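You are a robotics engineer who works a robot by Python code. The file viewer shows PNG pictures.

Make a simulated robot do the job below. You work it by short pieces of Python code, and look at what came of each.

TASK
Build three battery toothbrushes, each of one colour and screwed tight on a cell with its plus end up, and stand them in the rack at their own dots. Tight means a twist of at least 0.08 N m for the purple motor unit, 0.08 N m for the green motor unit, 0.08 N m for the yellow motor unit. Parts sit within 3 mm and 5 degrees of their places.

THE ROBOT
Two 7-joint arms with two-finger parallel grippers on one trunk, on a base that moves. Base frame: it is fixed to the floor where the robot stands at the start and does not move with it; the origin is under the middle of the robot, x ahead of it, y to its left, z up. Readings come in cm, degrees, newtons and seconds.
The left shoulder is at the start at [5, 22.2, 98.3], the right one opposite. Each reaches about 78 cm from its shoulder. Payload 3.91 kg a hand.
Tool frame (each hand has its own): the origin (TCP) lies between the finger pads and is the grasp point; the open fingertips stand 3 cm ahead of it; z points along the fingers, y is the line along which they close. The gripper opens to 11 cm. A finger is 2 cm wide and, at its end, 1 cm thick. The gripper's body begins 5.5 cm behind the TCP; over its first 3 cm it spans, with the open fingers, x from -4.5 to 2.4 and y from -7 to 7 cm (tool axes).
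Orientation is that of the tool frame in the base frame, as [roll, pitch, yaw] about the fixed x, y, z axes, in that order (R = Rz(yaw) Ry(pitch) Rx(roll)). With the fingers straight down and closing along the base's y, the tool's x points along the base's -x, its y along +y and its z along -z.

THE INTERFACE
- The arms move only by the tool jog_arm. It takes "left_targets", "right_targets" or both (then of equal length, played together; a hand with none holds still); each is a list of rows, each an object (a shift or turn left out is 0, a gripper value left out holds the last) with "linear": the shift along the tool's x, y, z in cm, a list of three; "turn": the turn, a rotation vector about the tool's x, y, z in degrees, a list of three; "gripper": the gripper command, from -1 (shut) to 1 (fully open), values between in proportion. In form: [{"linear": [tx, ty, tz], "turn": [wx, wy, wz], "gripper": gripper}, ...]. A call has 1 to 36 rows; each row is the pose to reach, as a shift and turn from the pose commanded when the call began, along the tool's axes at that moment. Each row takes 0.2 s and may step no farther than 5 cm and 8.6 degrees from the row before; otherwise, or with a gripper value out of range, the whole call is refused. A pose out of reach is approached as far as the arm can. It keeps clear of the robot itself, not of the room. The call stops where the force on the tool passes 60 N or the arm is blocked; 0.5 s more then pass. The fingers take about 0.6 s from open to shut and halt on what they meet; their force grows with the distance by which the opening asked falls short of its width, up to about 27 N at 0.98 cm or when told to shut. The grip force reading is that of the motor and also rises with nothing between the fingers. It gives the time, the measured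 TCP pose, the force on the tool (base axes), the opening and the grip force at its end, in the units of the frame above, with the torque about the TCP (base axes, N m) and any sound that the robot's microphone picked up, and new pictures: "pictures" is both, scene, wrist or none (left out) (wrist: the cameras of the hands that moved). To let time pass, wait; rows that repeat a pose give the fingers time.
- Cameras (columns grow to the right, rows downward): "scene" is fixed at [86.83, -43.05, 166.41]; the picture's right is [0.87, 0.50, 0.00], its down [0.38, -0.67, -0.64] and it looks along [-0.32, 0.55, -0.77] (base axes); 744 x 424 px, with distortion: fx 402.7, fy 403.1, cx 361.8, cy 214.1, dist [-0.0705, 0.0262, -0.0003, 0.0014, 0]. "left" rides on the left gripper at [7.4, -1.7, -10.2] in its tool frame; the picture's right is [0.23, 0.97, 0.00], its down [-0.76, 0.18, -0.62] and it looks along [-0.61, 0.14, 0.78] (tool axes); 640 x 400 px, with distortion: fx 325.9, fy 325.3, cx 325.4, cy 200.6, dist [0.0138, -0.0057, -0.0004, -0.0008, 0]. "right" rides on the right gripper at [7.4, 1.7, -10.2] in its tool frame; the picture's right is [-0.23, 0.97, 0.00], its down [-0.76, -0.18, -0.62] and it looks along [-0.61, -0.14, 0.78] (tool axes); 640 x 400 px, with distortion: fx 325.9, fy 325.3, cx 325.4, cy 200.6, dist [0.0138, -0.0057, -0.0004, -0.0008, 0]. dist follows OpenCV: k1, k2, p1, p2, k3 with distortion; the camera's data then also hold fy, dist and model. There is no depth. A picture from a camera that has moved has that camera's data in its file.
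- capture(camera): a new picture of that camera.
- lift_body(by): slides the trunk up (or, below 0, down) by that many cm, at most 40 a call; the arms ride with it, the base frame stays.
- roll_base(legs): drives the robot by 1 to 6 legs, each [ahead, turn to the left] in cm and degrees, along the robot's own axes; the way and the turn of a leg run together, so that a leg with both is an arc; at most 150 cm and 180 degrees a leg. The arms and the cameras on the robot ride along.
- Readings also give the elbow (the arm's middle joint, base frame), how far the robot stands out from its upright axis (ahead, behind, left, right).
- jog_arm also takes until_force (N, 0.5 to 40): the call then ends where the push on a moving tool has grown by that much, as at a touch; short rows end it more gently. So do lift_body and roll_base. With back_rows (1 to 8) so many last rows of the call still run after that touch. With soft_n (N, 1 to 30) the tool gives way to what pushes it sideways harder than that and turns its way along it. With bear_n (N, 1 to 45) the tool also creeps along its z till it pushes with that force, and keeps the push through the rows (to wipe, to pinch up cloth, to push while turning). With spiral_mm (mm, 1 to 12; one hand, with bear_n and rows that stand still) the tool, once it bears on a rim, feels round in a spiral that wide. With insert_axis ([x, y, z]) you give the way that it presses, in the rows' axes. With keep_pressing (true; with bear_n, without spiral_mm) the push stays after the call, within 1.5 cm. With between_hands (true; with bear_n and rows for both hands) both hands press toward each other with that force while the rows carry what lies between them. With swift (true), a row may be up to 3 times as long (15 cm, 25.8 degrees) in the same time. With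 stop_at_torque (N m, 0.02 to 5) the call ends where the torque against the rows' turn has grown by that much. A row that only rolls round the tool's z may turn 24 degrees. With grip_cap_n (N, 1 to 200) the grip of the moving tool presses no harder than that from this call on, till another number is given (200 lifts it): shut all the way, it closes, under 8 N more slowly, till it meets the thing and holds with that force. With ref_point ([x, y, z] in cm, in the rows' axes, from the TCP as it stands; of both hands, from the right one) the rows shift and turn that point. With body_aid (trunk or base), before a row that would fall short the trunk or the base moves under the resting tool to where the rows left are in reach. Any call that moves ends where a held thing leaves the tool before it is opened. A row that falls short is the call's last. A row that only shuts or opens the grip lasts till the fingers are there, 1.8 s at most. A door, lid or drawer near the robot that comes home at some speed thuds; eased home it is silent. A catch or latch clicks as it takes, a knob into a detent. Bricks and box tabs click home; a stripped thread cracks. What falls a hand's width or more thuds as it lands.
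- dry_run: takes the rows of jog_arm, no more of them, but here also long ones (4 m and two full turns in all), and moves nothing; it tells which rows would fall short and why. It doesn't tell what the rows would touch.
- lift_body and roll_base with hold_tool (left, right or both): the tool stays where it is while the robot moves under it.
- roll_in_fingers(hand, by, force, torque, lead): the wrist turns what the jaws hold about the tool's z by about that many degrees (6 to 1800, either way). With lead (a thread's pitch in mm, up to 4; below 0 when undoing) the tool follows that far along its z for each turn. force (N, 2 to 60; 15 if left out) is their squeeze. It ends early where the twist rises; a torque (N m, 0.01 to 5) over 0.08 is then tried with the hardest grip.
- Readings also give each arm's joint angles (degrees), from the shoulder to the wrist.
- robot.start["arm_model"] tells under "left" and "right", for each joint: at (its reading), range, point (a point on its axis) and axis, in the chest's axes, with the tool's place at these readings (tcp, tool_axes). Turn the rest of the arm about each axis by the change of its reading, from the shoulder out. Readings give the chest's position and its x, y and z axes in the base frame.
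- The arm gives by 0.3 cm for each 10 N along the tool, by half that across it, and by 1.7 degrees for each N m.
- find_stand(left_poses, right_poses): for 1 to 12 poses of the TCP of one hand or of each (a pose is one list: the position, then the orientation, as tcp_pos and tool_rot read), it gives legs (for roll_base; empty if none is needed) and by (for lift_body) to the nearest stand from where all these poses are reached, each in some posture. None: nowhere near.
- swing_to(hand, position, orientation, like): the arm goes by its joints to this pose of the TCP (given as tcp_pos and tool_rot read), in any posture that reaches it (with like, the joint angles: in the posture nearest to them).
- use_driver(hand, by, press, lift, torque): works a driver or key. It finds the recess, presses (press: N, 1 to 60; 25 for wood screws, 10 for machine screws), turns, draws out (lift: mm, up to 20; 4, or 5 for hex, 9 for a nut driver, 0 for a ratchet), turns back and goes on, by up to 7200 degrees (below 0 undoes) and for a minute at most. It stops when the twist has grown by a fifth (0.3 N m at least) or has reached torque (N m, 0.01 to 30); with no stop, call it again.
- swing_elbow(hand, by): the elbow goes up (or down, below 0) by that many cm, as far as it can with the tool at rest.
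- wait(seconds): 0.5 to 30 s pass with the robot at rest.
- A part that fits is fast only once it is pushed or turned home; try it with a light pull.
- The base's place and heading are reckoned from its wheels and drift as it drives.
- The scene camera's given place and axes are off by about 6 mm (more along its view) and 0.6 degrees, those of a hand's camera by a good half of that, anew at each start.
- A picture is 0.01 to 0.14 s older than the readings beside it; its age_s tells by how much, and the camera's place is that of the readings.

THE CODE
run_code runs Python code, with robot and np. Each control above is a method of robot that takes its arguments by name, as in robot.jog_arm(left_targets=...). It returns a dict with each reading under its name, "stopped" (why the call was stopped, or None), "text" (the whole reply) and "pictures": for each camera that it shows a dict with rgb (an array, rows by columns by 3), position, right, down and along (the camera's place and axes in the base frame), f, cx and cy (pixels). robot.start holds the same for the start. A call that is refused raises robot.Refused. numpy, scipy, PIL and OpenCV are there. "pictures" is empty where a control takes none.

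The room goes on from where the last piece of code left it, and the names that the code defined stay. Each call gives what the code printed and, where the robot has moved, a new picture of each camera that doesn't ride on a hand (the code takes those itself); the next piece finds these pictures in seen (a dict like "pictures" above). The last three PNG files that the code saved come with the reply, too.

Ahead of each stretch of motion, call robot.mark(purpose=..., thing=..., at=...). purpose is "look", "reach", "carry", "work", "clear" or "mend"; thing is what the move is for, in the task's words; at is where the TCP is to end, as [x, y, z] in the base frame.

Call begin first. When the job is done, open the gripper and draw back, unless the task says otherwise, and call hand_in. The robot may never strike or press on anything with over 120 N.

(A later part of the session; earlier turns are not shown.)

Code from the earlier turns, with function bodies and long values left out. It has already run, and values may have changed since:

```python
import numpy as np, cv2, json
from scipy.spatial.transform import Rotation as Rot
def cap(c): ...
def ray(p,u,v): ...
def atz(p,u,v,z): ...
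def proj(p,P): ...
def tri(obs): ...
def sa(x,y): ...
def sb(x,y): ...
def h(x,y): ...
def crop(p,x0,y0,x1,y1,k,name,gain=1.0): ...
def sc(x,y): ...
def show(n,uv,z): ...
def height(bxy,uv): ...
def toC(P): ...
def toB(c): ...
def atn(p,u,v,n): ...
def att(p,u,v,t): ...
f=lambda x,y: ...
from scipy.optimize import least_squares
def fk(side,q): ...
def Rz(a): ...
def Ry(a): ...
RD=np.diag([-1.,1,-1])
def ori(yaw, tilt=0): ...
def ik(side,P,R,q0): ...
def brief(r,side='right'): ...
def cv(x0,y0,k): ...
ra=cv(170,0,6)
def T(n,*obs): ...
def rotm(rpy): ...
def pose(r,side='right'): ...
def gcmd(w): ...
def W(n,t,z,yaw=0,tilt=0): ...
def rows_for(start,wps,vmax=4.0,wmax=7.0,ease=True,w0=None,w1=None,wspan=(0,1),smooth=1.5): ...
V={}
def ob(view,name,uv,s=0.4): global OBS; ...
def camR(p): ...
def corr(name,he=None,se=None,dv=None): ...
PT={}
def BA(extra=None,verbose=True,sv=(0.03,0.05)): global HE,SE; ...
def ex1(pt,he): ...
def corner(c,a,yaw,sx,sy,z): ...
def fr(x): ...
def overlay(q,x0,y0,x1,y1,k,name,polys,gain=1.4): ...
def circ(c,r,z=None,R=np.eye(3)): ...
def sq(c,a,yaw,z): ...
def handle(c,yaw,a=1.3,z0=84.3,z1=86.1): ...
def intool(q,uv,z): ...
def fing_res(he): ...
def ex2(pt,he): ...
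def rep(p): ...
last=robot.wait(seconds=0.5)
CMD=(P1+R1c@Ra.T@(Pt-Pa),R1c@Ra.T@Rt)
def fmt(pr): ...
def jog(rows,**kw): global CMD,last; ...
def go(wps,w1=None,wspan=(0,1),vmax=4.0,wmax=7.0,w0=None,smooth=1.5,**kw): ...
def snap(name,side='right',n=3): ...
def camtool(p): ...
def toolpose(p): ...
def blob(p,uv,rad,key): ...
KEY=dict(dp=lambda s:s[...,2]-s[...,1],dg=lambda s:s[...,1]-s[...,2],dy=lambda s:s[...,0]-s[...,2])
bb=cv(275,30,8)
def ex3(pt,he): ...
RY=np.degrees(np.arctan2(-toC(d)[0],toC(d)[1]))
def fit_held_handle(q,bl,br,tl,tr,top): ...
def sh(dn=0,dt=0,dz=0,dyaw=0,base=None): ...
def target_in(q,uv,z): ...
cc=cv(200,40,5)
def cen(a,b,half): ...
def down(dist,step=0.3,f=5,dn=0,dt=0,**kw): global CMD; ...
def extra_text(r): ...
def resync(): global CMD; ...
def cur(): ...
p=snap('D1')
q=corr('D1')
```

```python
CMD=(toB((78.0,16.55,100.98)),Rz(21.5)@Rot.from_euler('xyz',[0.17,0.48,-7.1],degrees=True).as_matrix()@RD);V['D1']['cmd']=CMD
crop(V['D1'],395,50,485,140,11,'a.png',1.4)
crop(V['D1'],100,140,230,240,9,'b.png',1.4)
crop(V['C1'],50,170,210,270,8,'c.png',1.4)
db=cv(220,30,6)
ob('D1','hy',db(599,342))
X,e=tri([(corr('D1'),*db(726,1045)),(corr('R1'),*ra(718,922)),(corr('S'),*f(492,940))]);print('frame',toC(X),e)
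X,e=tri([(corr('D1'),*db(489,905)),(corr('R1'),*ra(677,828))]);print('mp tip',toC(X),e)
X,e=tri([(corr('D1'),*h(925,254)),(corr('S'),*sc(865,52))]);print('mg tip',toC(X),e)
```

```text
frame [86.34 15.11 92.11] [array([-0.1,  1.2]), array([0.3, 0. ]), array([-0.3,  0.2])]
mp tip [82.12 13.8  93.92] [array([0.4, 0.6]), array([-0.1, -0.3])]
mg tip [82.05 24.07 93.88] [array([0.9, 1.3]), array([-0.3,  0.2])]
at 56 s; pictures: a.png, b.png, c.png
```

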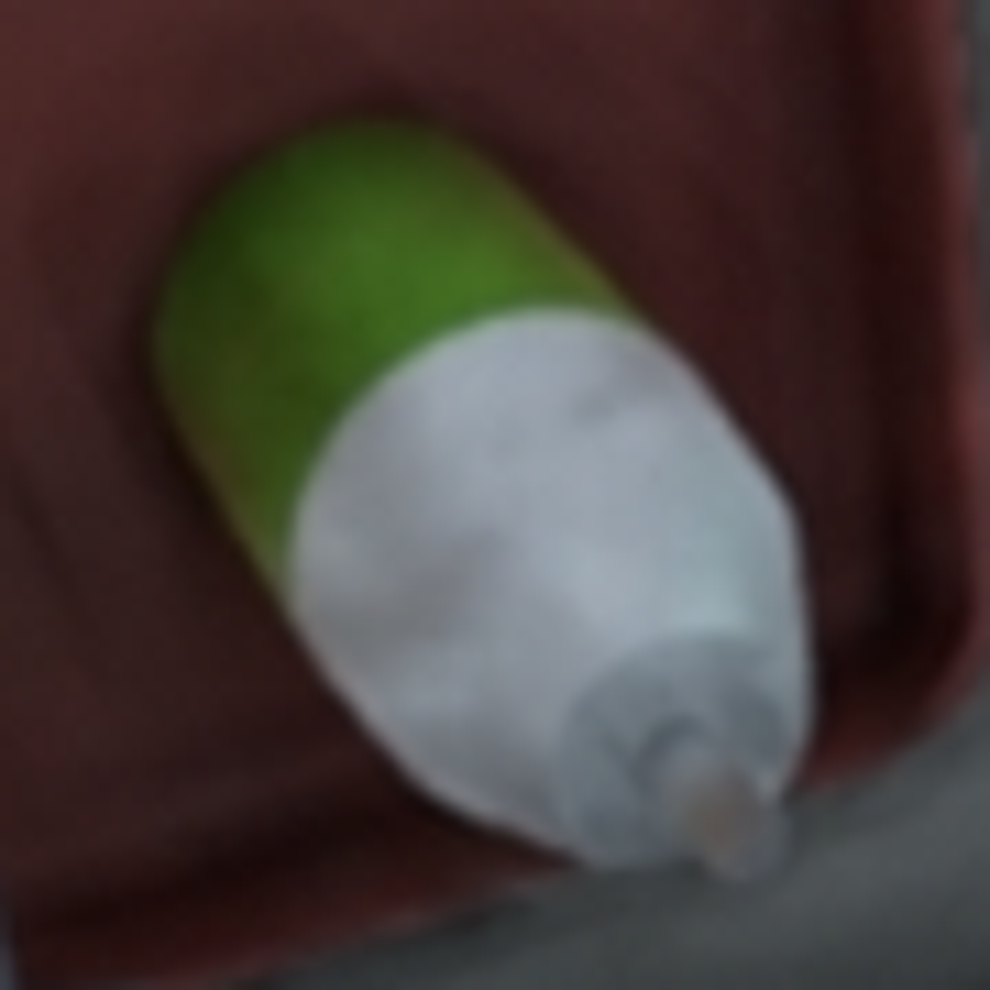

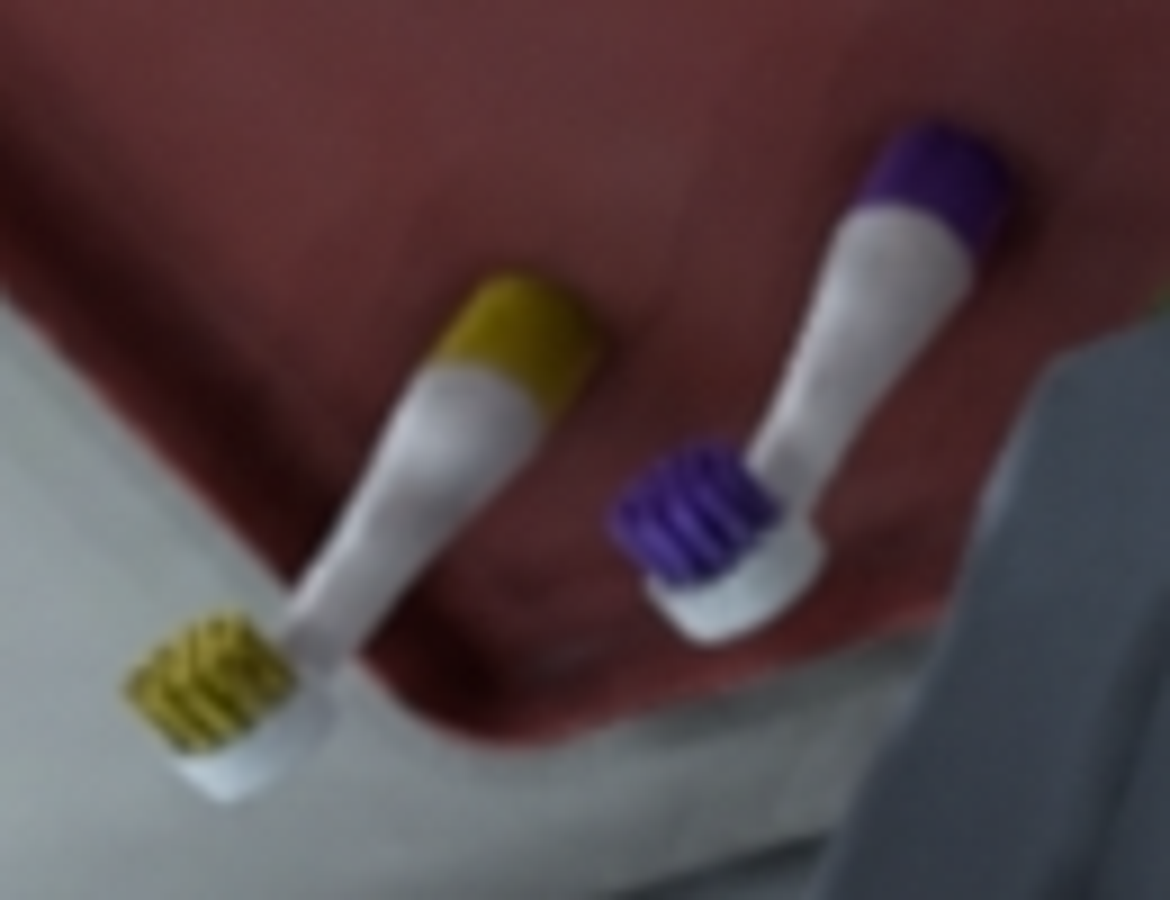

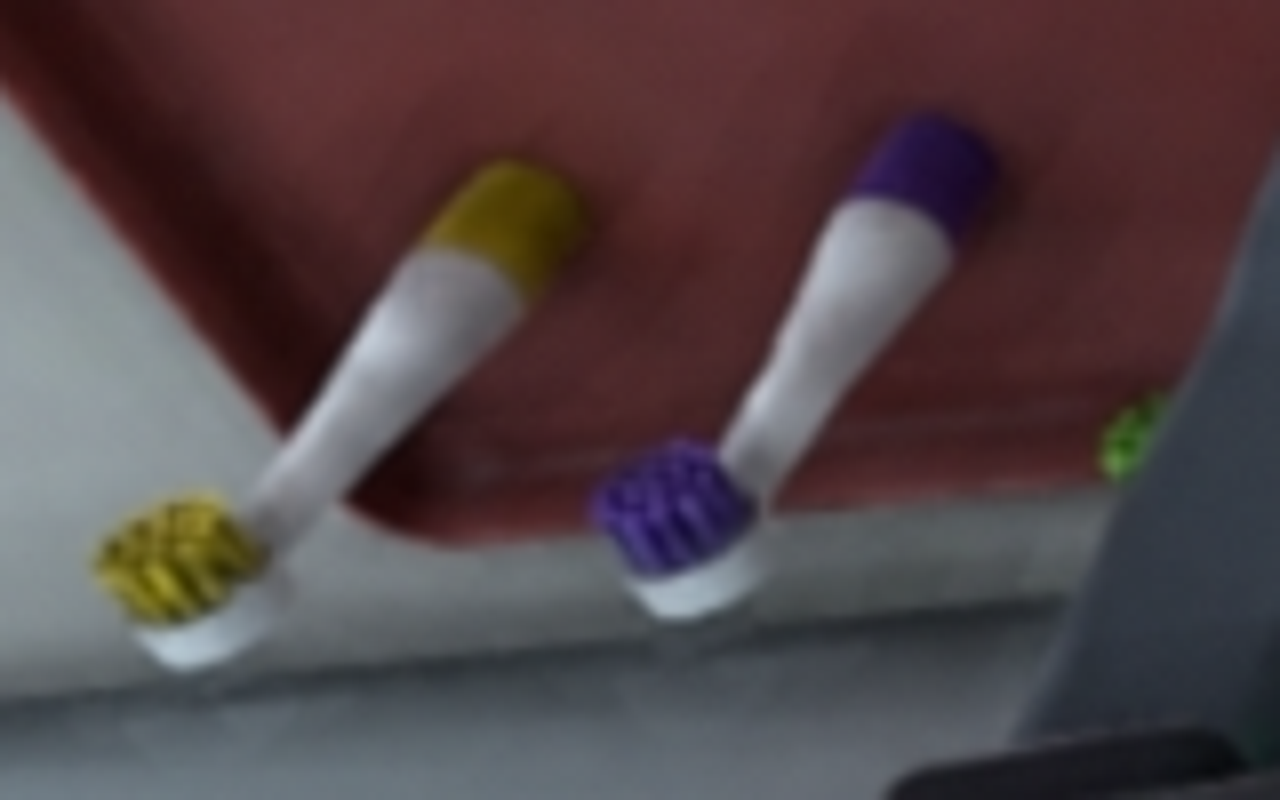

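```python
X,d=target_in(corr('D1'),db(599,342),90.61);print(X,d)
c=toC(CMD[0])
go([W(c[0]+d[0],c[1]+d[1],97,-7),W(c[0]+d[0],c[1]+d[1],90.8,-7)],vmax=2.5)
p=snap('D2');crop(p,220,60,430,260,5,'c.png',1.6)
jog([{'gripper':-1}])
assert 2.2<last['right_gripper_width']<2.5
robot.mark(purpose='carry',thing='yellow handle',at=toB((78.3,-40.2,92.2)).tolist())
go([sh(0,0,8.5),W(74,-5,102.5,-10),W(76.5,-28,102.5,-15),W(78.3,-40.2,100.5,-17.5)],vmax=3.8,smooth=2)
p=snap('D3');q=corr('D3')
overlay(q,200,10,460,210,5,'a.png',[sq(PT[k],a_,RY,PT[k][2]) for k in('sp','sg','sy') for a_ in(1.48,)])
crop(p,275,30,365,200,8,'b.png',1.4)
```

```text
[77.86 16.68 90.61] [ -0.16   0.13 -10.36]
t 57.8 stop None | C [77.79 16.71 90.66] rot [179.6, -0.1, -165.4] F [0.7, -0.4, 0.1] M [0.0, -0.01, 0.02] w 4.21 gf 0.1 q [91.8, 20.5, -103.1, 81.9, -86.4, 77.6, -92.8] elb [ 71. -11. 116.]
['robot x, y, heading: [24.62, 16.84, 40.9]']
cmd [77.84 16.68 90.8 ] [ 0. -0. -7.] | read [77.79 16.71 90.66] [ 0.4  0.1 -6.9]
cam-derived [77.91 16.63 90.57] [ 0.31  0.24 -6.84]
t 58.4 stop None | C [77.81 16.69 90.7 ] rot [180.0, -0.1, -165.4] F [-1.2, 0.0, -0.1] M [-0.03, -0.01, 0.01] w 2.4 gf 26.8 q [91.9, 20.4, -103.2, 81.7, -86.3, 77.9, -92.8] elb [ 71. -11. 116.]
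['right_mean force: [0.09, -0.15, -0.13]', 'robot x, y, heading: [24.62, 16.84, 40.9]']
cmd [77.84 16.68 90.8 ] [ 0. -0. -7.] | read [77.81 16.69 90.7 ] [ 0.   0.1 -6.9]
t 62.7 stop None | C [ 78.42 -40.15 100.34] rot [179.9, -0.2, -176.0] F [-0.2, 0.1, -0.8] M [-0.01, 0.03, 0.02] w 2.4 gf 27.4 q [101.4, 96.6, -91.2, 82.6, -92.5, 100.0, -157.2] elb [ 50. -41. 114.]
['robot x, y, heading: [24.62, 16.84, 40.9]']
cmd [ 78.3 -40.2 100.5] [  0.   -0.  -17.5] | read [ 78.42 -40.15 100.34] [  0.1   0.2 -17.5]
cam-derived [ 78.47 -40.29 100.25] [ -0.02   0.14 -17.38]
at 63 s; pictures: scene, c.png, a.png, b.png
```

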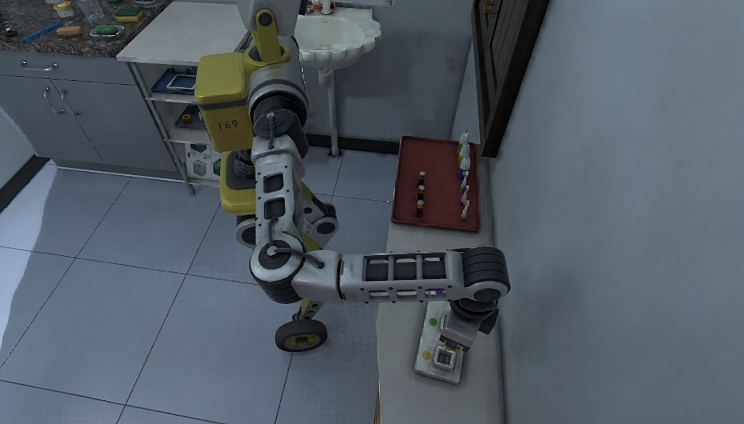

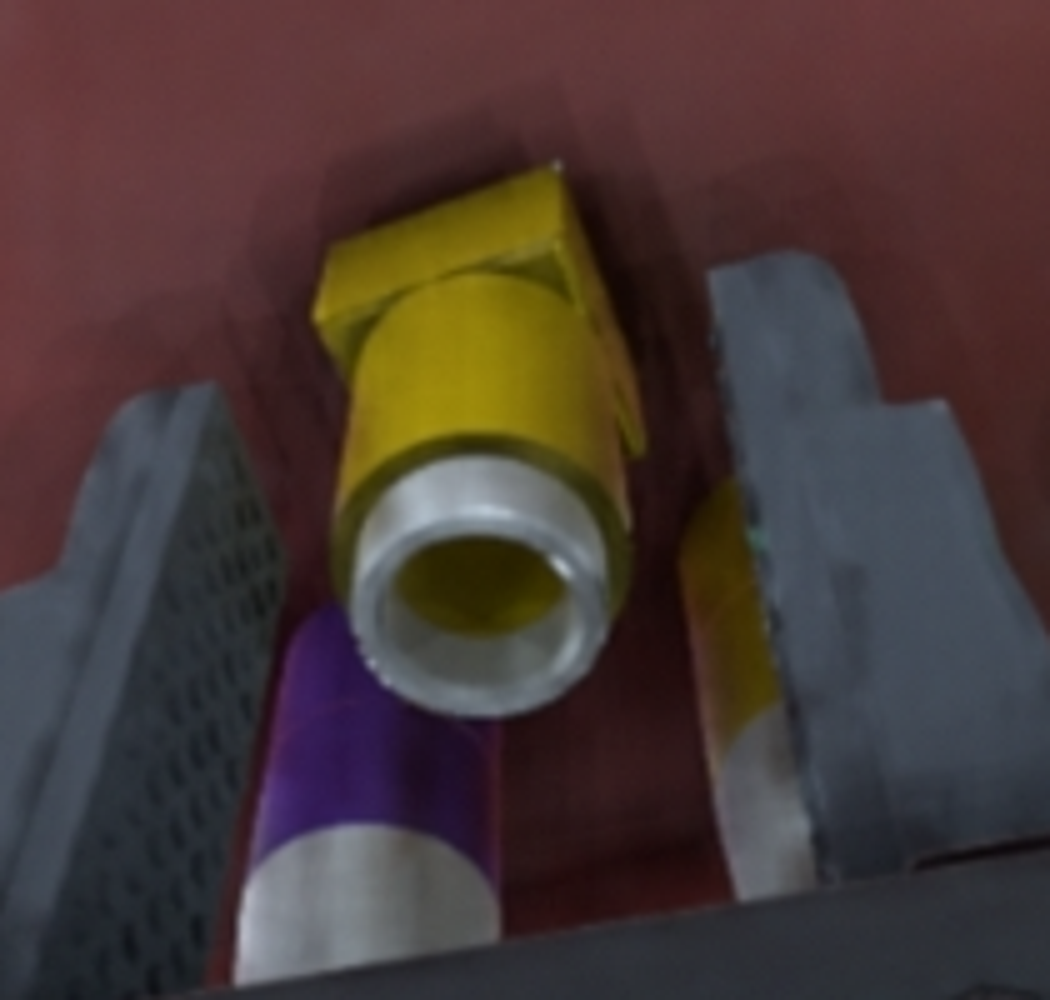

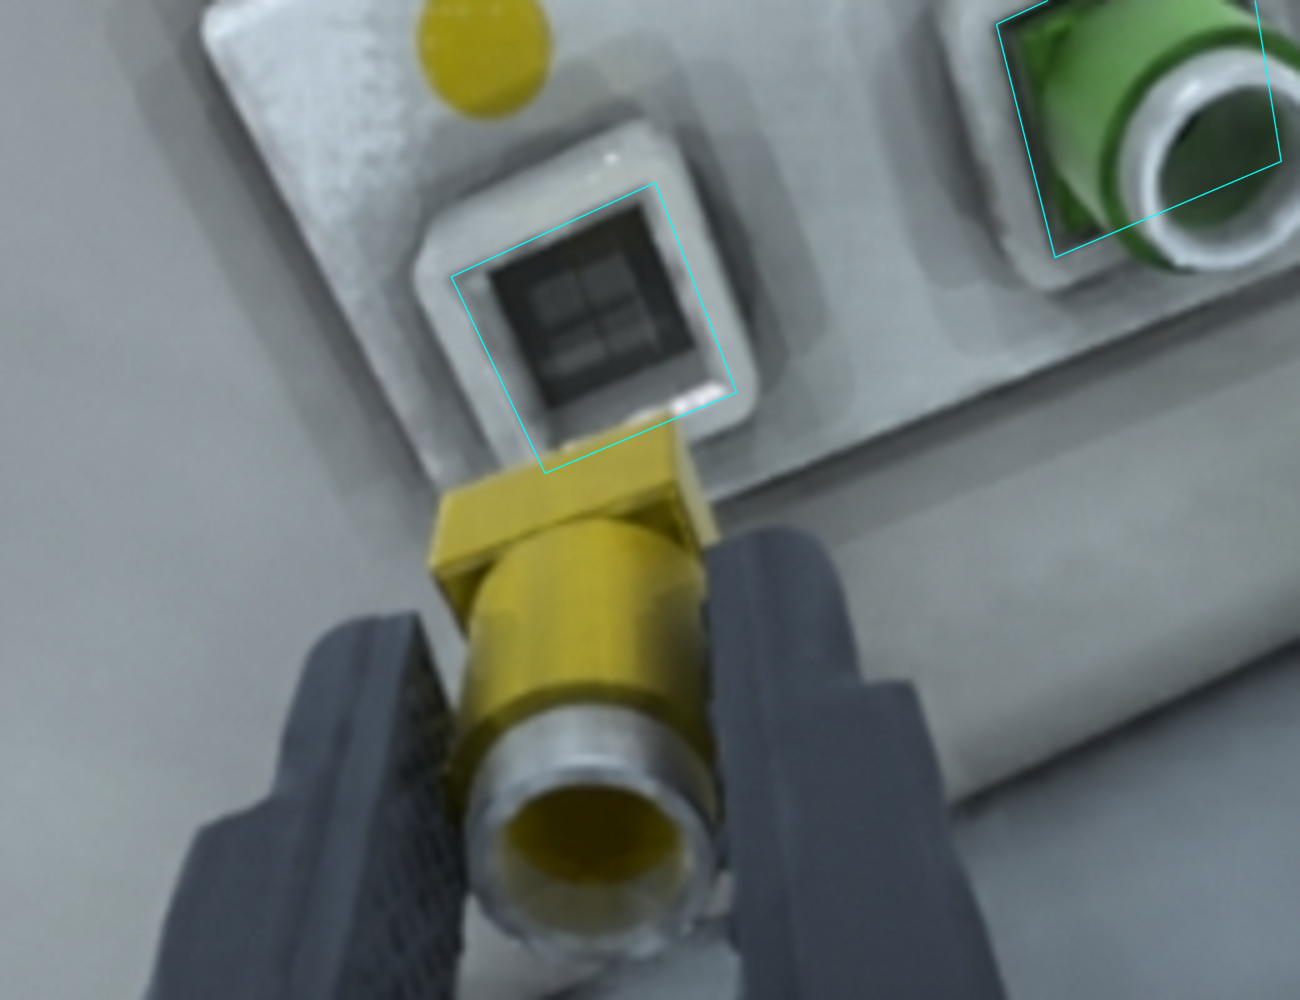

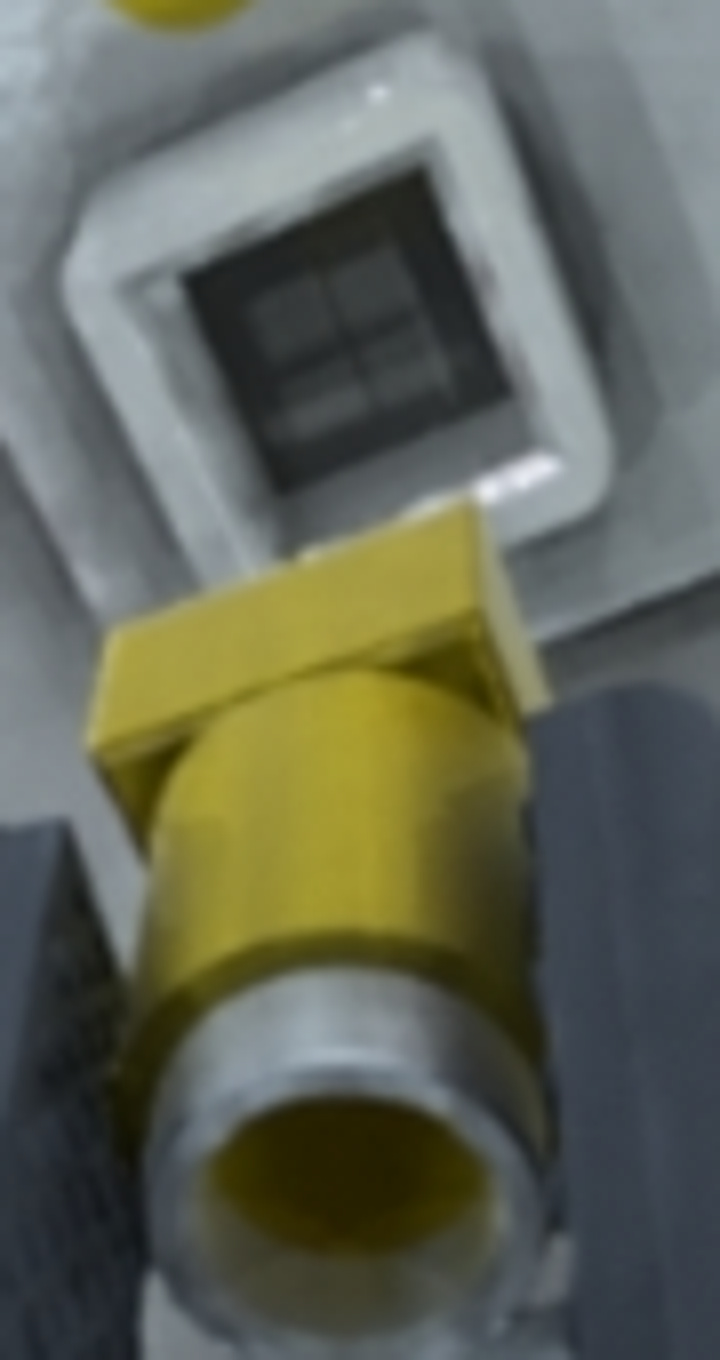

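```python
def fit_held_handle(q,bl,br,tl,tr,top,zb):
    P,R=q['tool']
    def mod(x):
        Rm=R@Rot.from_euler('zy',x[3:5],degrees=True).as_matrix();c=P+R@x[:3];a=x[5]
        return [c+Rm@v for v in np.array([[a,-a,0],[a,a,0],[a,-a,-x[7]],[a,a,-x[7]],[0,0,-x[6]]])]
    s=least_squares(lambda x:np.r_[(proj(q,mod(x))-np.array([bl,br,tl,tr,top])).ravel(),x[4]/.2,(x[2]-zb)/.02],[0,0,5.9,0,0,1.23,5.8,1.9]);print('held',s.x,s.fun.round(1));return s.x
fit_held_handle(corr('B1'),bb(120,572),bb(497,480),bb(97,688),bb(503,592),bb(342,1173),6.03)
fit_held_handle(corr('C3'),bb(126,592),bb(503,500),bb(105,712),bb(510,615),bb(349,1195),5.95)
q=corr('D3');H=fit_held_handle(q,bb(110,633),bb(475,497),bb(88,752),bb(480,608),bb(349,1215),5.92)
X=np.array([atz(q,*bb(*xy),88.0) for xy in[(113,287),(438,133),(566,474)]]);cs=(X[0]+X[2])/2;print(toC(cs),np.linalg.norm(X[1]-X[0]))
P,R=q['tool'];d=toC((cs+PT['sy'])/2-(P+R@H[:3]));print(d,fmt(q['tool']))
yawnow=Rot.from_matrix(Rz(-21.5)@R@RD.T).as_euler('xyz',degrees=True)[2]-H[3];dy=RY-yawnow;print(dy)
assert abs(d[0])<.35 and abs(d[1])<.35 and abs(dy)<2.5
go([sh(d[0],d[1],-6.1,dy)],vmax=2.5)
down(2.9,step=.3,f=11)
p=snap('D4');crop(p,200,40,440,240,5,'a.png',1.3)
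```

```text
held [-0.05  0.05  6.03 -0.43 -0.    1.24  5.56  1.79] [ 0.  -0.1 -0.3  0.1 -0.1  0.   0.2 -0.   0.1  0.  -0.   0. ]
held [-0.15  0.07  5.95 -0.5  -0.    1.24  5.54  1.81] [ 0.1 -0.1 -0.3  0.1 -0.2 -0.1  0.1  0.   0.2  0.  -0.   0. ]
held [-0.24  0.05  5.92 -7.38 -0.    1.26  5.55  1.76] [ 0.1 -0.  -0.3  0.1 -0.2 -0.1  0.1  0.1  0.2  0.  -0.   0. ]
[ 78.31 -40.25  88.  ] 2.96507618226402
[-0.31  0.03 -6.46] [ 78.39 -40.21 100.38] [  0.03   0.14 -17.45]
2.5538178652269217
Traceback (most recent call last):
  File "code35", line 14, in <module>
    assert abs(d[0])<.35 and abs(d[1])<.35 and abs(dy)<2.5
           ^^^^^^^^^^^^^^^^^^^^^^^^^^^^^^^^^^^^^^^^^^^^^^^
AssertionError
at 63 s; pictures: none, as the robot has not moved
```

```python
go([sh(d[0],d[1],-6.1,dy)],vmax=2.5)
down(2.9,step=.3,f=11)
p=snap('D4');crop(p,200,40,440,240,5,'a.png',1.3)
```

```text
t 63.9 stop None | C [ 78.09 -40.13  94.04] rot [-180.0, 0.0, -173.4] F [0.1, 0.0, -0.4] M [0.04, -0.01, -0.01] w 2.4 gf 26.9 q [95.2, 98.3, -97.4, 84.6, -90.5, 87.7, -159.1] elb [ 49. -41. 114.]
['robot x, y, heading: [24.62, 16.84, 40.9]']
cmd [ 77.99 -40.17  94.4 ] [  0.    -0.   -14.95] | read [ 78.09 -40.13  94.04] [ -0.    0.  -14.9]
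t 65.5 stop stopped in row 6 (right hand): the force on the tool changed by as much as was asked; the commanded pose now lies on the row's line, as far along as the tool got | C [ 77.96 -40.18  93.34] rot [-179.9, 0.1, -173.5] F [0.4, -1.5, 0.6] M [-0.06, -0.04, -0.01] w 2.4 gf 26.6 q [94.3, 98.1, -97.9, 84.3, -90.3, 86.2, -159.1] elb [ 49. -41. 114.]
['robot x, y, heading: [24.62, 16.84, 40.9]']
cmd [ 77.99 -40.17  91.5 ] [  0.    -0.   -14.95] | read [ 77.96 -40.18  93.34] [ -0.1  -0.1 -15. ]
cmd reset [ 77.99 -40.17  93.7 ] [  0.    -0.   -14.95]
cam-derived [ 78.03 -40.2   93.34] [ -0.09   0.05 -15.  ]
at 65 s; pictures: scene, a.png
```

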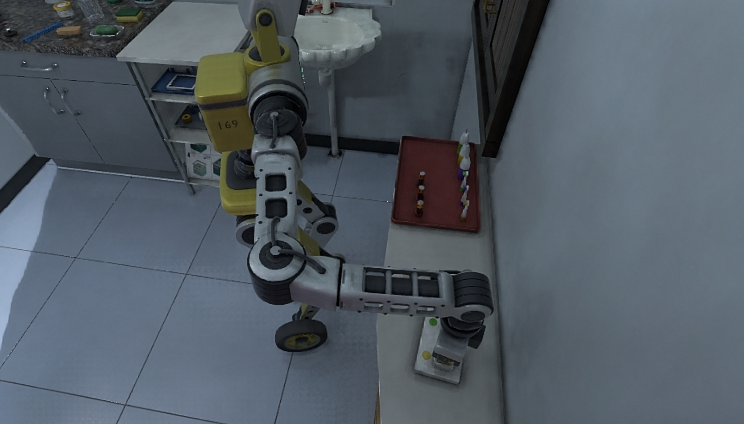

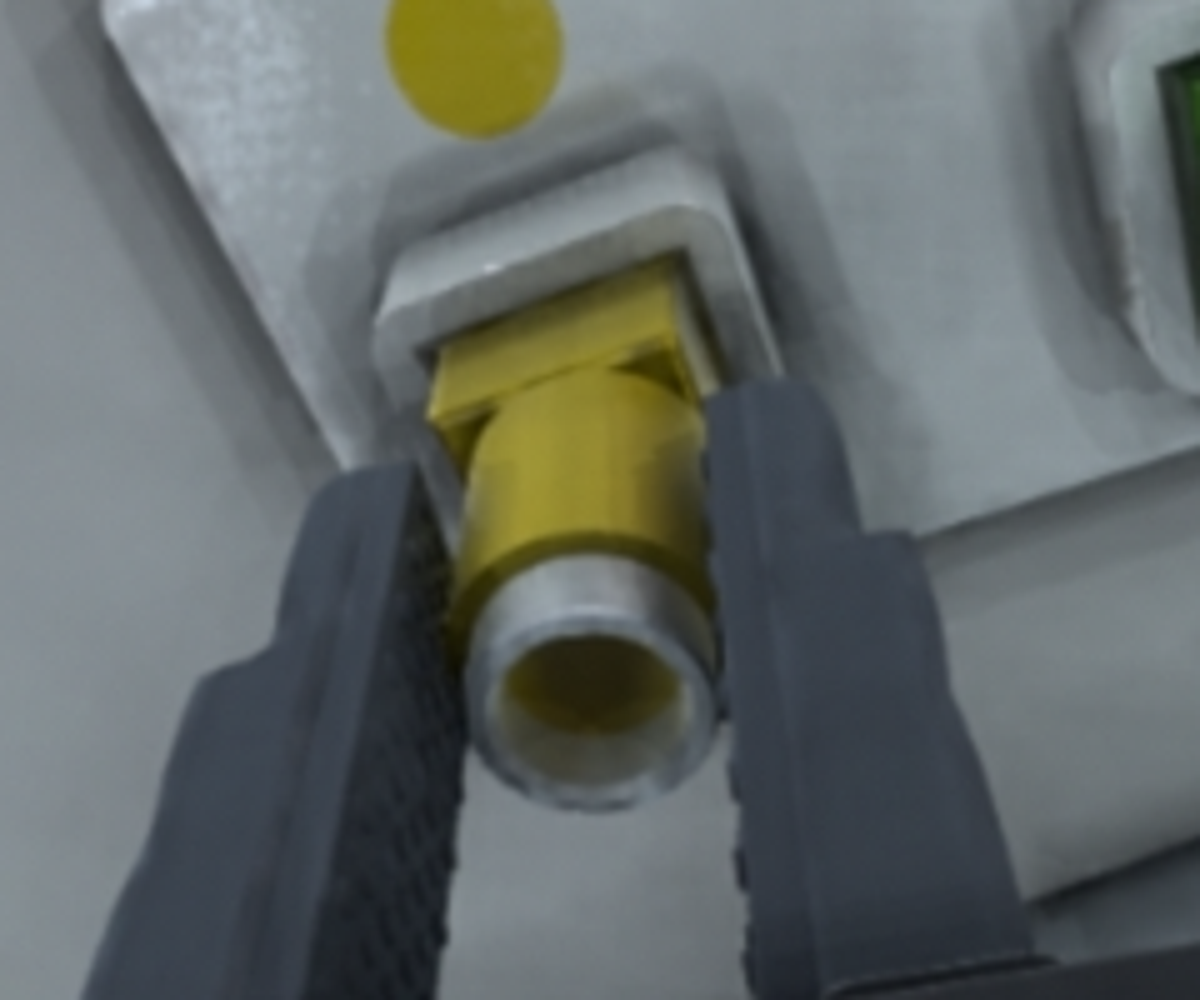

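```python
down(1.8,step=.3,f=11)
p=snap('D5');crop(p,200,40,440,240,5,'a.png',1.3)
```

```text
t 67.0 stop None | C [ 78.07 -40.16  92.01] rot [-179.6, 0.2, -173.6] F [2.5, -2.2, 8.5] M [-0.17, -0.06, -0.04] w 2.4 gf 27.1 q [92.7, 97.8, -99.3, 84.1, -90.0, 83.2, -158.9] elb [ 49. -41. 114.]
['robot x, y, heading: [24.62, 16.84, 40.9]']
cmd [ 77.99 -40.17  91.9 ] [  0.    -0.   -14.95] | read [ 78.07 -40.16  92.01] [ -0.4  -0.2 -15.1]
cam-derived [ 78.14 -40.27  92.1 ] [ -0.35  -0.17 -15.06]
at 67 s; pictures: scene, a.png
```

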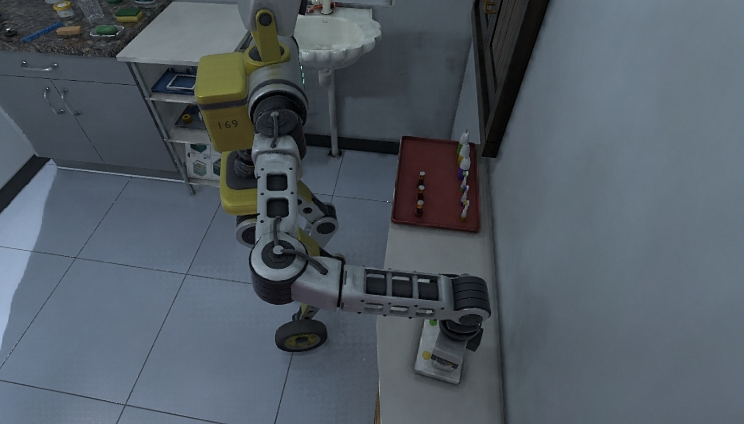

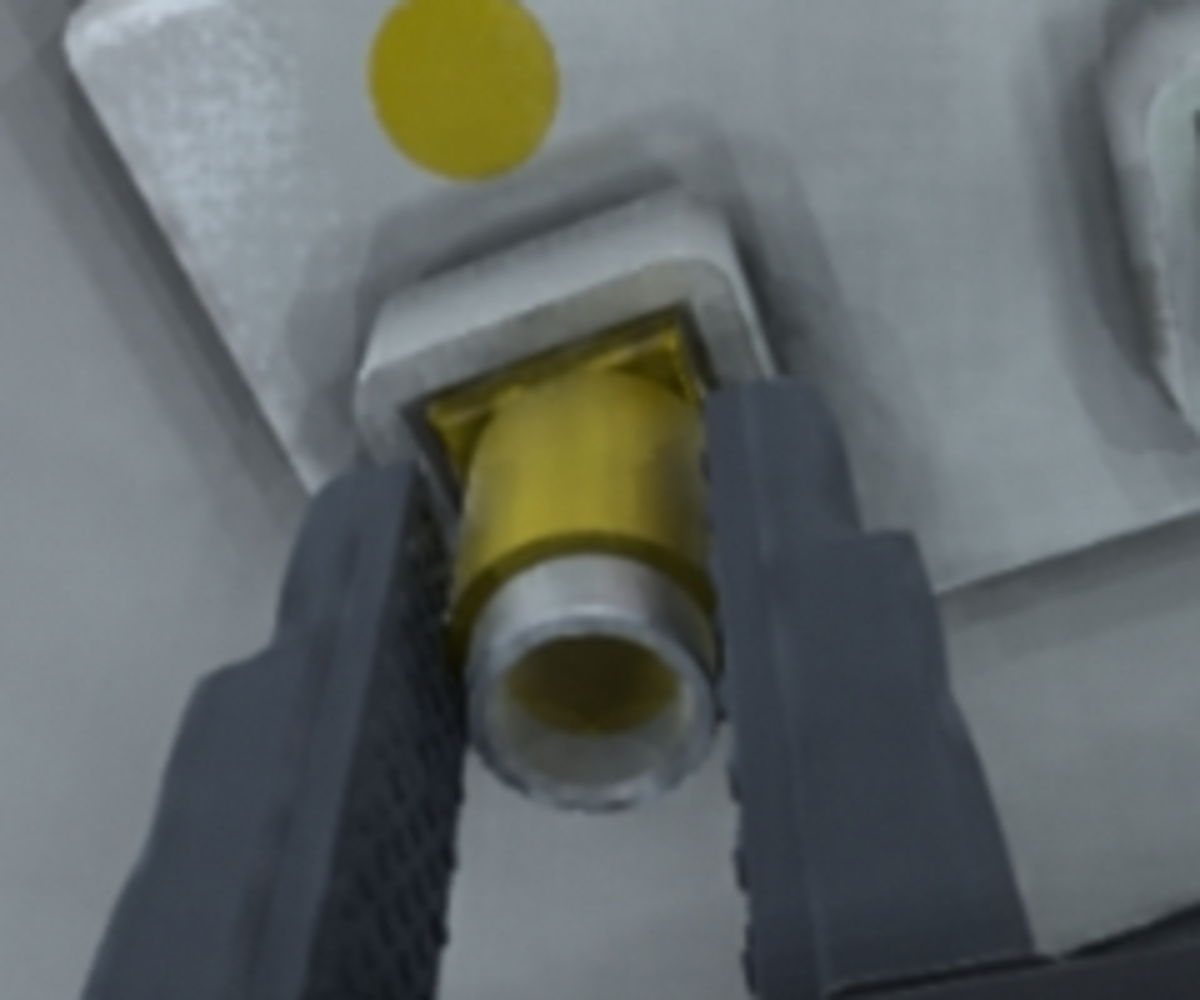

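```python
robot.mark(purpose='clear',thing='yellow handle',at=toB((78.0,-40.2,98.5)).tolist())
jog([{'gripper':gcmd(4.0)}])
p=snap('D6')
def zsync():
    global CMD
    z=(cur()[0][2]+last['right_tcp_pos'][2])/2+0.08;CMD=(np.r_[CMD[0][:2],z],CMD[1]);print('zsync',fmt(CMD))
zsync()
robot.mark(purpose='reach',thing='cell',at=toB((70.84,-1.9,91.3)).tolist())
go([sh(0,0,6.5),W(74,-18,99.5,-15),W(70.84,-1.9,97,-15)],vmax=4,smooth=2,w1=3.2,wspan=(.4,.8))
p=snap('E1');q=corr('E1')
overlay(q,200,20,440,220,5,'a.png',[circ(PT[k],.7) for k in('c1','c2','c3')]+[circ(PT['c3'],.7,85.7)])
crop(V['D6'],200,40,440,240,5,'b.png',1.3)
```

```text
t 68.0 stop None | C [ 78.03 -40.22  92.06] rot [-179.6, 0.1, -173.6] F [0.5, -0.1, 0.2] M [-0.01, 0.01, 0.02] w 3.96 gf 0.1 q [92.6, 97.9, -99.3, 84.3, -90.1, 83.2, -158.8] elb [ 49. -41. 114.]
['right_mean force: [0.15, -0.27, 0.28]', 'robot x, y, heading: [24.62, 16.84, 40.9]']
cmd [ 77.99 -40.17  91.9 ] [  0.    -0.   -14.95] | read [ 78.03 -40.22  92.06] [ -0.4  -0.1 -15.1]
cam-derived [ 77.97 -40.14  91.92] [ -0.4   -0.05 -15.02]
zsync [ 77.99 -40.17  92.07] [  0.    -0.   -14.95]
t 71.0 stop None | C [70.95 -1.84 96.71] rot [180.0, 0.1, -173.5] F [0.2, -0.1, -0.2] M [-0.01, 0.0, 0.01] w 3.21 gf 0.0 q [94.9, 60.4, -93.4, 123.5, -87.6, 89.4, -82.4] elb [ 66. -30. 116.]
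['robot x, y, heading: [24.62, 16.84, 40.9]']
cmd [70.84 -1.9  97.  ] [  0.  -0. -15.] | read [70.95 -1.84 96.71] [  0.   -0.1 -15. ]
cam-derived [70.86 -2.04 96.63] [  0.01  -0.02 -14.9 ]
at 71 s; pictures: scene, a.png, b.png
```

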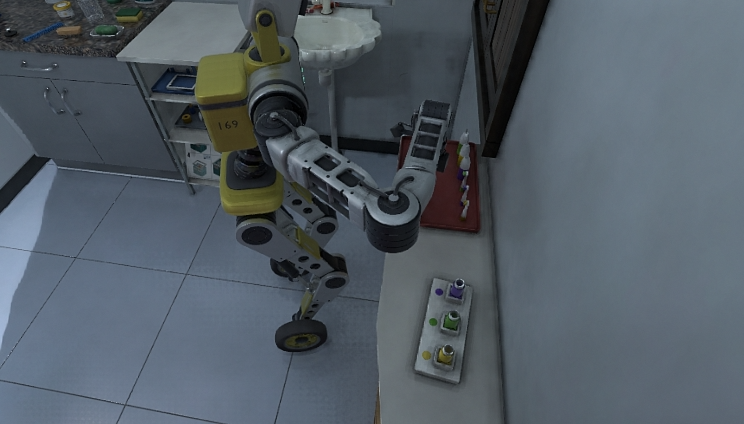

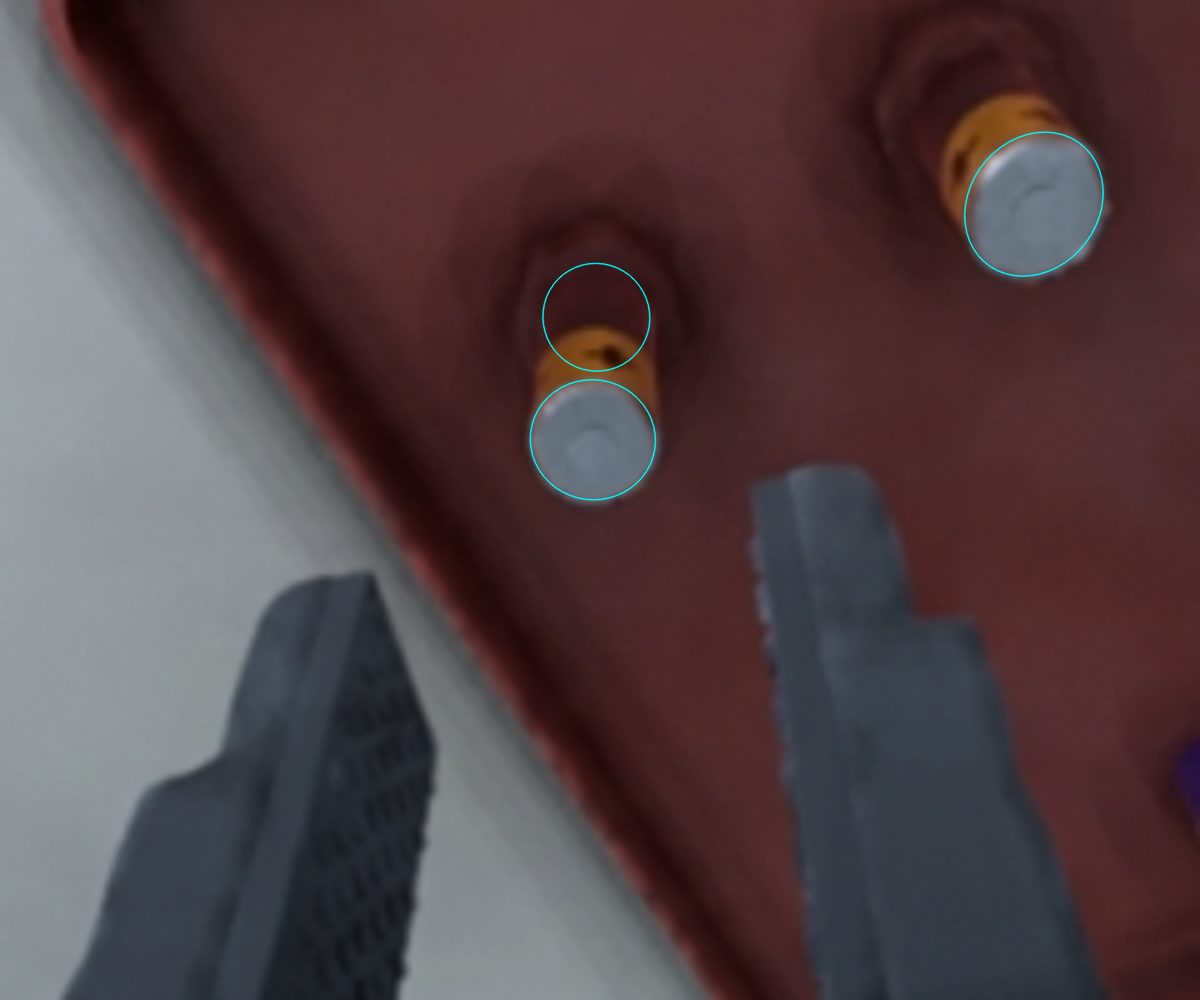

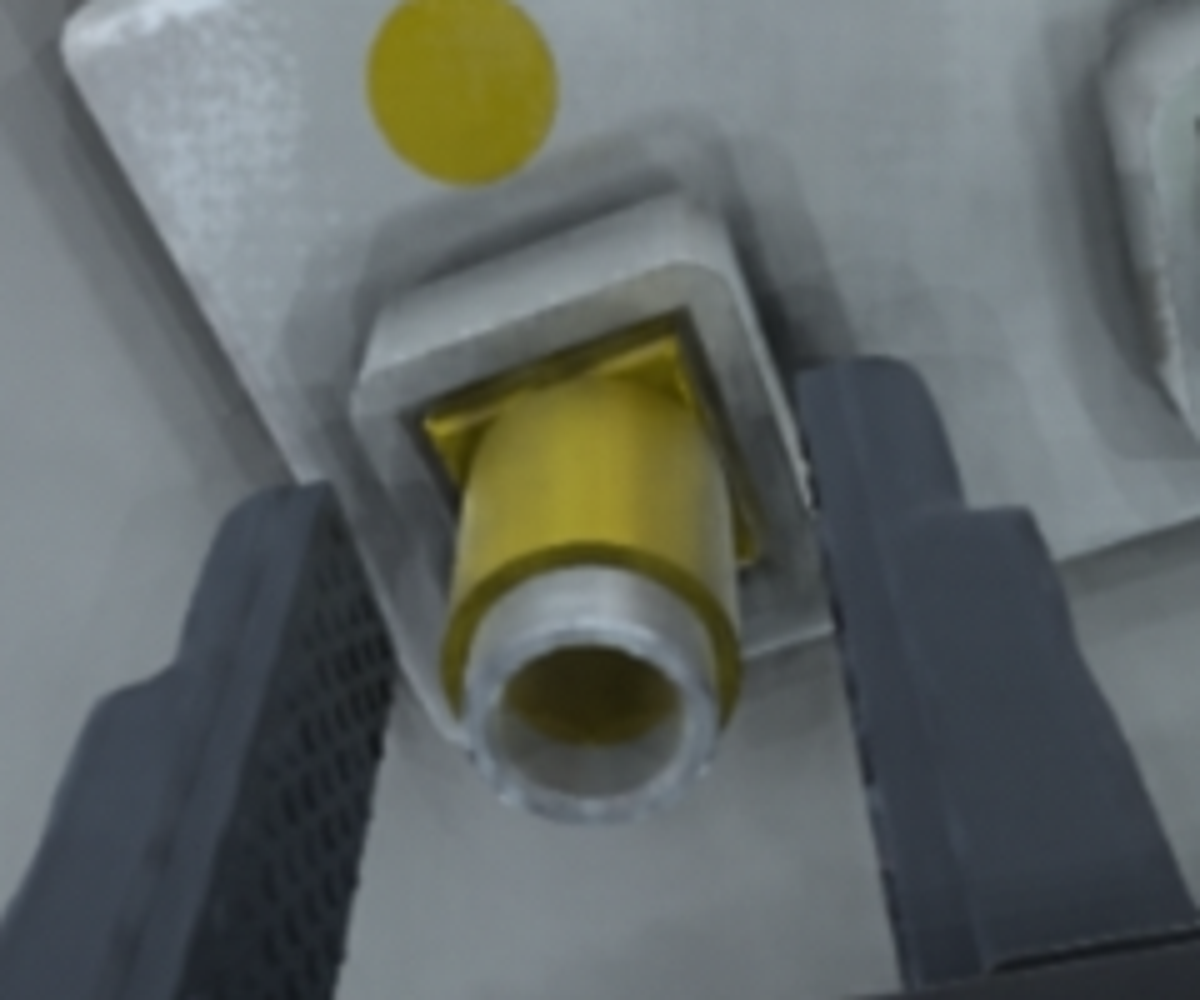

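```python
from scipy.ndimage import map_coordinates, gaussian_filter
def edgepts(q,pts3,nrm3,key,sign,rng=3.0):
    """search along projected normal for strongest signed edge; returns uv, unit normals, strength"""
    im=gaussian_filter(key(q['rgb'].astype(float)),0.6)
    uv=proj(q,pts3);uv2=proj(q,pts3+nrm3*0.02);tn=np.gradient(uv,axis=0);n=np.c_[-tn[:,1],tn[:,0]];n/=np.linalg.norm(n,axis=1)[:,None];n*=np.sign(((uv2-uv)*n).sum(1))[:,None]
    ts=np.arange(-rng,rng+.01,.1);S=uv[:,None]+n[:,None]*ts[None,:,None]
    v=map_coordinates(im,[S[...,1],S[...,0]],order=3,mode='nearest');g=np.gradient(v,axis=1)*10;g=np.abs(g) if sign==0 else g*sign
    i=g.argmax(1);return uv+n*ts[i][:,None],n,g.max(1)*((i>1)&(i<len(ts)-2))
gray=lambda s:s.mean(2);blue=lambda s:s[...,2]
def fitcirc(q,c,r,key=blue,sign=-1,arc=(0,360),freer=True,rng=3.0,R=np.eye(3),v=True):
    c=np.array(c,float);a=np.radians(np.linspace(arc[0],arc[1],60)+21.5);e=np.c_[np.cos(a),np.sin(a),0*a]@R.T
    for it in range(3):
        uv,n,g=edgepts(q,c+r*e,e,key,sign,rng if it==0 else min(rng,1.8));w=np.clip(g/(np.median(g)+1e-6),0,1)
        s=least_squares(lambda x:np.r_[((proj(q,c+R@[x[0],x[1],0]+(r+x[2])*e)-uv)*n).sum(1)*w,x[2]*(1 if freer else 3000)],[0,0,0],loss='soft_l1',f_scale=.3)
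        c=c+R@[s.x[0],s.x[1],0];r+=s.x[2]
    if v: print('circ',toC(c),'r',round(r,3),'rms',np.sqrt(np.mean(s.fun**2)).round(2))
    return c,r
for vw,ks in dict(A1=['c1','c2'],A2=['c1'],C1=['c1','c2'],D1=['c1','c2','c3'],E1=['c2','c3']).items():
    q=corr(vw)
    for k in ks:
        print(vw,k,end=' ');c,r=fitcirc(q,PT[k],.7);ob(vw,k,proj(q,c)[0],.25)
for vw in ['B1','B3','C3','C7','D3','D6']:
    q=corr(vw)
    for k in('dp','dg','dy'):
        uv=proj(q,PT[k])[0]
        if 20<uv[0]<620 and 10<uv[1]<200:
            print(vw,k,end=' ');c,r=fitcirc(q,PT[k],.9,KEY[k],-1,rng=4);ob(vw,k,proj(q,c)[0],.25)
for vw,ks in dict(B3=['p'],C3=['p'],C7=['g'],D3=['g','p'],D6=['y']).items():
    q=corr(vw)
    for k in ks:
        c0=np.r_[PT['s'+k][:2],91.85]
        if k==ks[0] and vw in('B3','C7','D6'): c0=atz(q,*cc(*dict(B3=(586,682),C7=(593,695),D6=(592,720))[vw]),91.85)
        print(vw,k,end=' ');c,r=fitcirc(q,c0,.77,gray,1,rng=3);ob(vw,'n'+k,proj(q,c)[0],.4)
for k,uv in dict(p=(459.7,283.3),g=(453.5,316.5),y=(447.3,349.7)).items(): pass
def ex4(pt,he):
    e=ex3(pt,he)
    for k in 'pg':
        if 'n'+k in pt: e+=list((pt['n'+k]-pt['s'+k])[:2]/.05)
    if 'np' in pt and 'ng' in pt: e.append((pt['np'][2]-pt['ng'][2])/.02)
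    return e
BA(ex4,sv=(.08,.1))
```

```text
A1 c1 circ [70.74  8.47 89.69] r 0.718 rms 0.17
A1 c2 circ [70.78  3.28 89.69] r 0.704 rms 0.29
A2 c1 circ [70.77  8.48 89.69] r 0.714 rms 0.26
C1 c1 circ [70.72  8.39 89.69] r 0.677 rms 0.33
C1 c2 circ [70.74  3.25 89.69] r 0.697 rms 0.29
D1 c1 circ [70.74  8.49 89.69] r 0.691 rms 0.34
D1 c2 circ [70.79  3.31 89.69] r 0.715 rms 0.19
D1 c3 circ [70.84 -1.84 89.69] r 0.706 rms 0.13
E1 c2 circ [70.83  3.31 89.69] r 0.701 rms 0.49
E1 c3 circ [70.86 -1.9  89.69] r 0.708 rms 0.39
B1 dp circ [ 76.83 -24.83  86.2 ] r 0.865 rms 0.06
B1 dg circ [ 75.84 -32.27  86.2 ] r 0.875 rms 0.11
B1 dy circ [ 74.84 -39.72  86.2 ] r 0.865 rms 0.08
B3 dp circ [ 76.8  -24.88  86.2 ] r 0.879 rms 0.08
B3 dg circ [ 75.8  -32.31  86.2 ] r 0.882 rms 0.09
B3 dy circ [ 74.8  -39.73  86.2 ] r 0.878 rms 0.07
C3 dg circ [ 75.85 -32.35  86.2 ] r 0.863 rms 0.09
C3 dy circ [ 74.85 -39.78  86.2 ] r 0.879 rms 0.07
C7 dg circ [ 75.83 -32.34  86.2 ] r 0.873 rms 0.09
C7 dy circ [ 74.84 -39.75  86.2 ] r 0.877 rms 0.07
D3 dy circ [ 74.8  -39.78  86.2 ] r 0.873 rms 0.07
D6 dy circ [ 74.72 -39.76  86.2 ] r 0.877 rms 0.09
B3 p circ [ 80.29 -25.35  91.85] r 0.764 rms 0.45
C3 p circ [ 80.36 -25.3   91.85] r 0.823 rms 0.31
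C7 g circ [ 79.27 -32.79  91.85] r 0.752 rms 0.29
D3 g circ [ 79.32 -32.68  91.85] r 0.815 rms 0.29
D3 p circ [ 80.27 -25.41  91.85] r 0.784 rms 0.64
D6 y circ [ 78.19 -40.19  91.85] r 0.748 rms 0.23
A1 {'hp': [-0.0, -0.2], 'hg': [-0.1, -0.3], 'dp': [-0.1, -0.0], 'c1': [-0.0, 0.1], 'c2': [0.1, 0.1]} [ 0.01  0.02 -0.02 -0.03 -0.02  0.03]
A2 {'hp': [0.0, 0.1], 'c1': [-0.0, -0.0]} [ 0.02 -0.09 -0.01 -0.    0.01 -0.  ]
B1 {'sy': [-0.1, 0.0], 'sg': [0.0, -0.1], 'sp': [0.0, -0.0], 'dp': [-0.0, 0.1], 'dg': [-0.1, -0.0], 'dy': [0.1, -0.0]} [ 0.01 -0.05 -0.04  0.01 -0.   -0.01]
B3 {'dp': [0.0, -0.0], 'dg': [0.1, -0.0], 'dy': [-0.0, 0.0], 'np': [-0.1, 0.1]} [-0.    0.02 -0.    0.01  0.    0.01]
C1 {'hg': [0.0, 0.2], 'hy': [-0.1, 0.1], 'c1': [0.2, -0.3], 'c2': [-0.1, 0.2]} [ 0.    0.06  0.02  0.   -0.01 -0.02]
C3 {'dg': [0.3, -0.0], 'dy': [-0.1, 0.0], 'np': [-0.4, -0.0]} [-0.02 -0.01 -0.07  0.01  0.01 -0.03]
C7 {'dg': [-0.1, 0.1], 'dy': [-0.1, -0.1], 'ng': [0.6, 0.0]} [-0.05  0.03  0.05 -0.06  0.02 -0.03]
D1 {'hy': [0.1, -0.0], 'c1': [-0.0, 0.1], 'c2': [0.1, -0.1], 'c3': [-0.1, 0.0]} [ 0.01 -0.01  0.04 -0.03 -0.   -0.05]
D3 {'dy': [0.1, 0.1], 'ng': [-1.6, -0.1], 'np': [0.4, -0.1]} [ 0.   -0.01  0.05  0.08 -0.01  0.05]
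D6 {'dy': [0.0, 0.0]} [ 0.07  0.02  0.01  0.   -0.01  0.  ]
E1 {'c2': [-0.1, -0.1], 'c3': [0.1, 0.0]} [-0.03 -0.02 -0.04 -0.01  0.    0.02]
R1 {'hp': [0.1, -0.1], 'hg': [0.2, 0.1], 'hy': [0.2, -0.0], 'c1': [-0.2, 0.1], 'c2': [-0.2, -0.0], 'c3': [-0.1, -0.0], 'dp': [0.1, -0.0], 'dg': [-0.1, -0.3], 'sp': [0.5, 0.4], 'sg': [0.1, 0.4]} [-0.02  0.02  0.    0.04  0.04 -0.01]
S {'hp': [0.2, -0.2], 'hg': [-0.3, 0.1], 'hy': [-0.2, 0.1], 'c1': [0.0, 0.2], 'c2': [0.1, -0.1], 'c3': [0.0, -0.2], 'dp': [-0.1, -0.1], 'dg': [-0.1, 0.1], 'dy': [-0.2, 0.0], 'sp': [0.2, 0.6], 'sg': [0.2, -0.3], 'sy': [0.1, -0.2]} 
HE [-0.4   0.35 -0.01 -0.23 -0.02  0.13] +- [0.09 0.04 0.15 0.1  0.13 0.09] SE [ 0.44  1.24  0.04  0.07 -0.45  0.46] cost 27.0
c1 [70.74  8.45 89.69] [0.09 0.04 0.17]
c2 [70.78  3.28 89.68] [0.1  0.05 0.17]
c3 [70.82 -1.9  89.68] [0.1  0.05 0.18]
dg [ 75.83 -32.34  86.11] [0.09 0.04 0.18]
dp [ 76.83 -24.88  86.11] [0.09 0.05 0.18]
dy [ 74.82 -39.79  86.11] [0.1  0.05 0.18]
hg [72.85 19.17 90.62] [0.1  0.06 0.19]
hp [66.85  8.71 90.62] [0.1  0.05 0.19]
hy [77.87 16.66 90.62] [0.11 0.05 0.19]
ng [ 79.3  -32.75  91.82] [0.1  0.05 0.17]
np [ 80.31 -25.35  91.81] [0.1  0.05 0.17]
sg [ 79.3  -32.78  87.91] [0.1  0.05 0.18]
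sp [ 80.29 -25.34  87.91] [0.1  0.05 0.18]
sy [ 78.31 -40.23  87.91] [0.11 0.07 0.18]
at 71 s; pictures: none, as the robot has not moved
```

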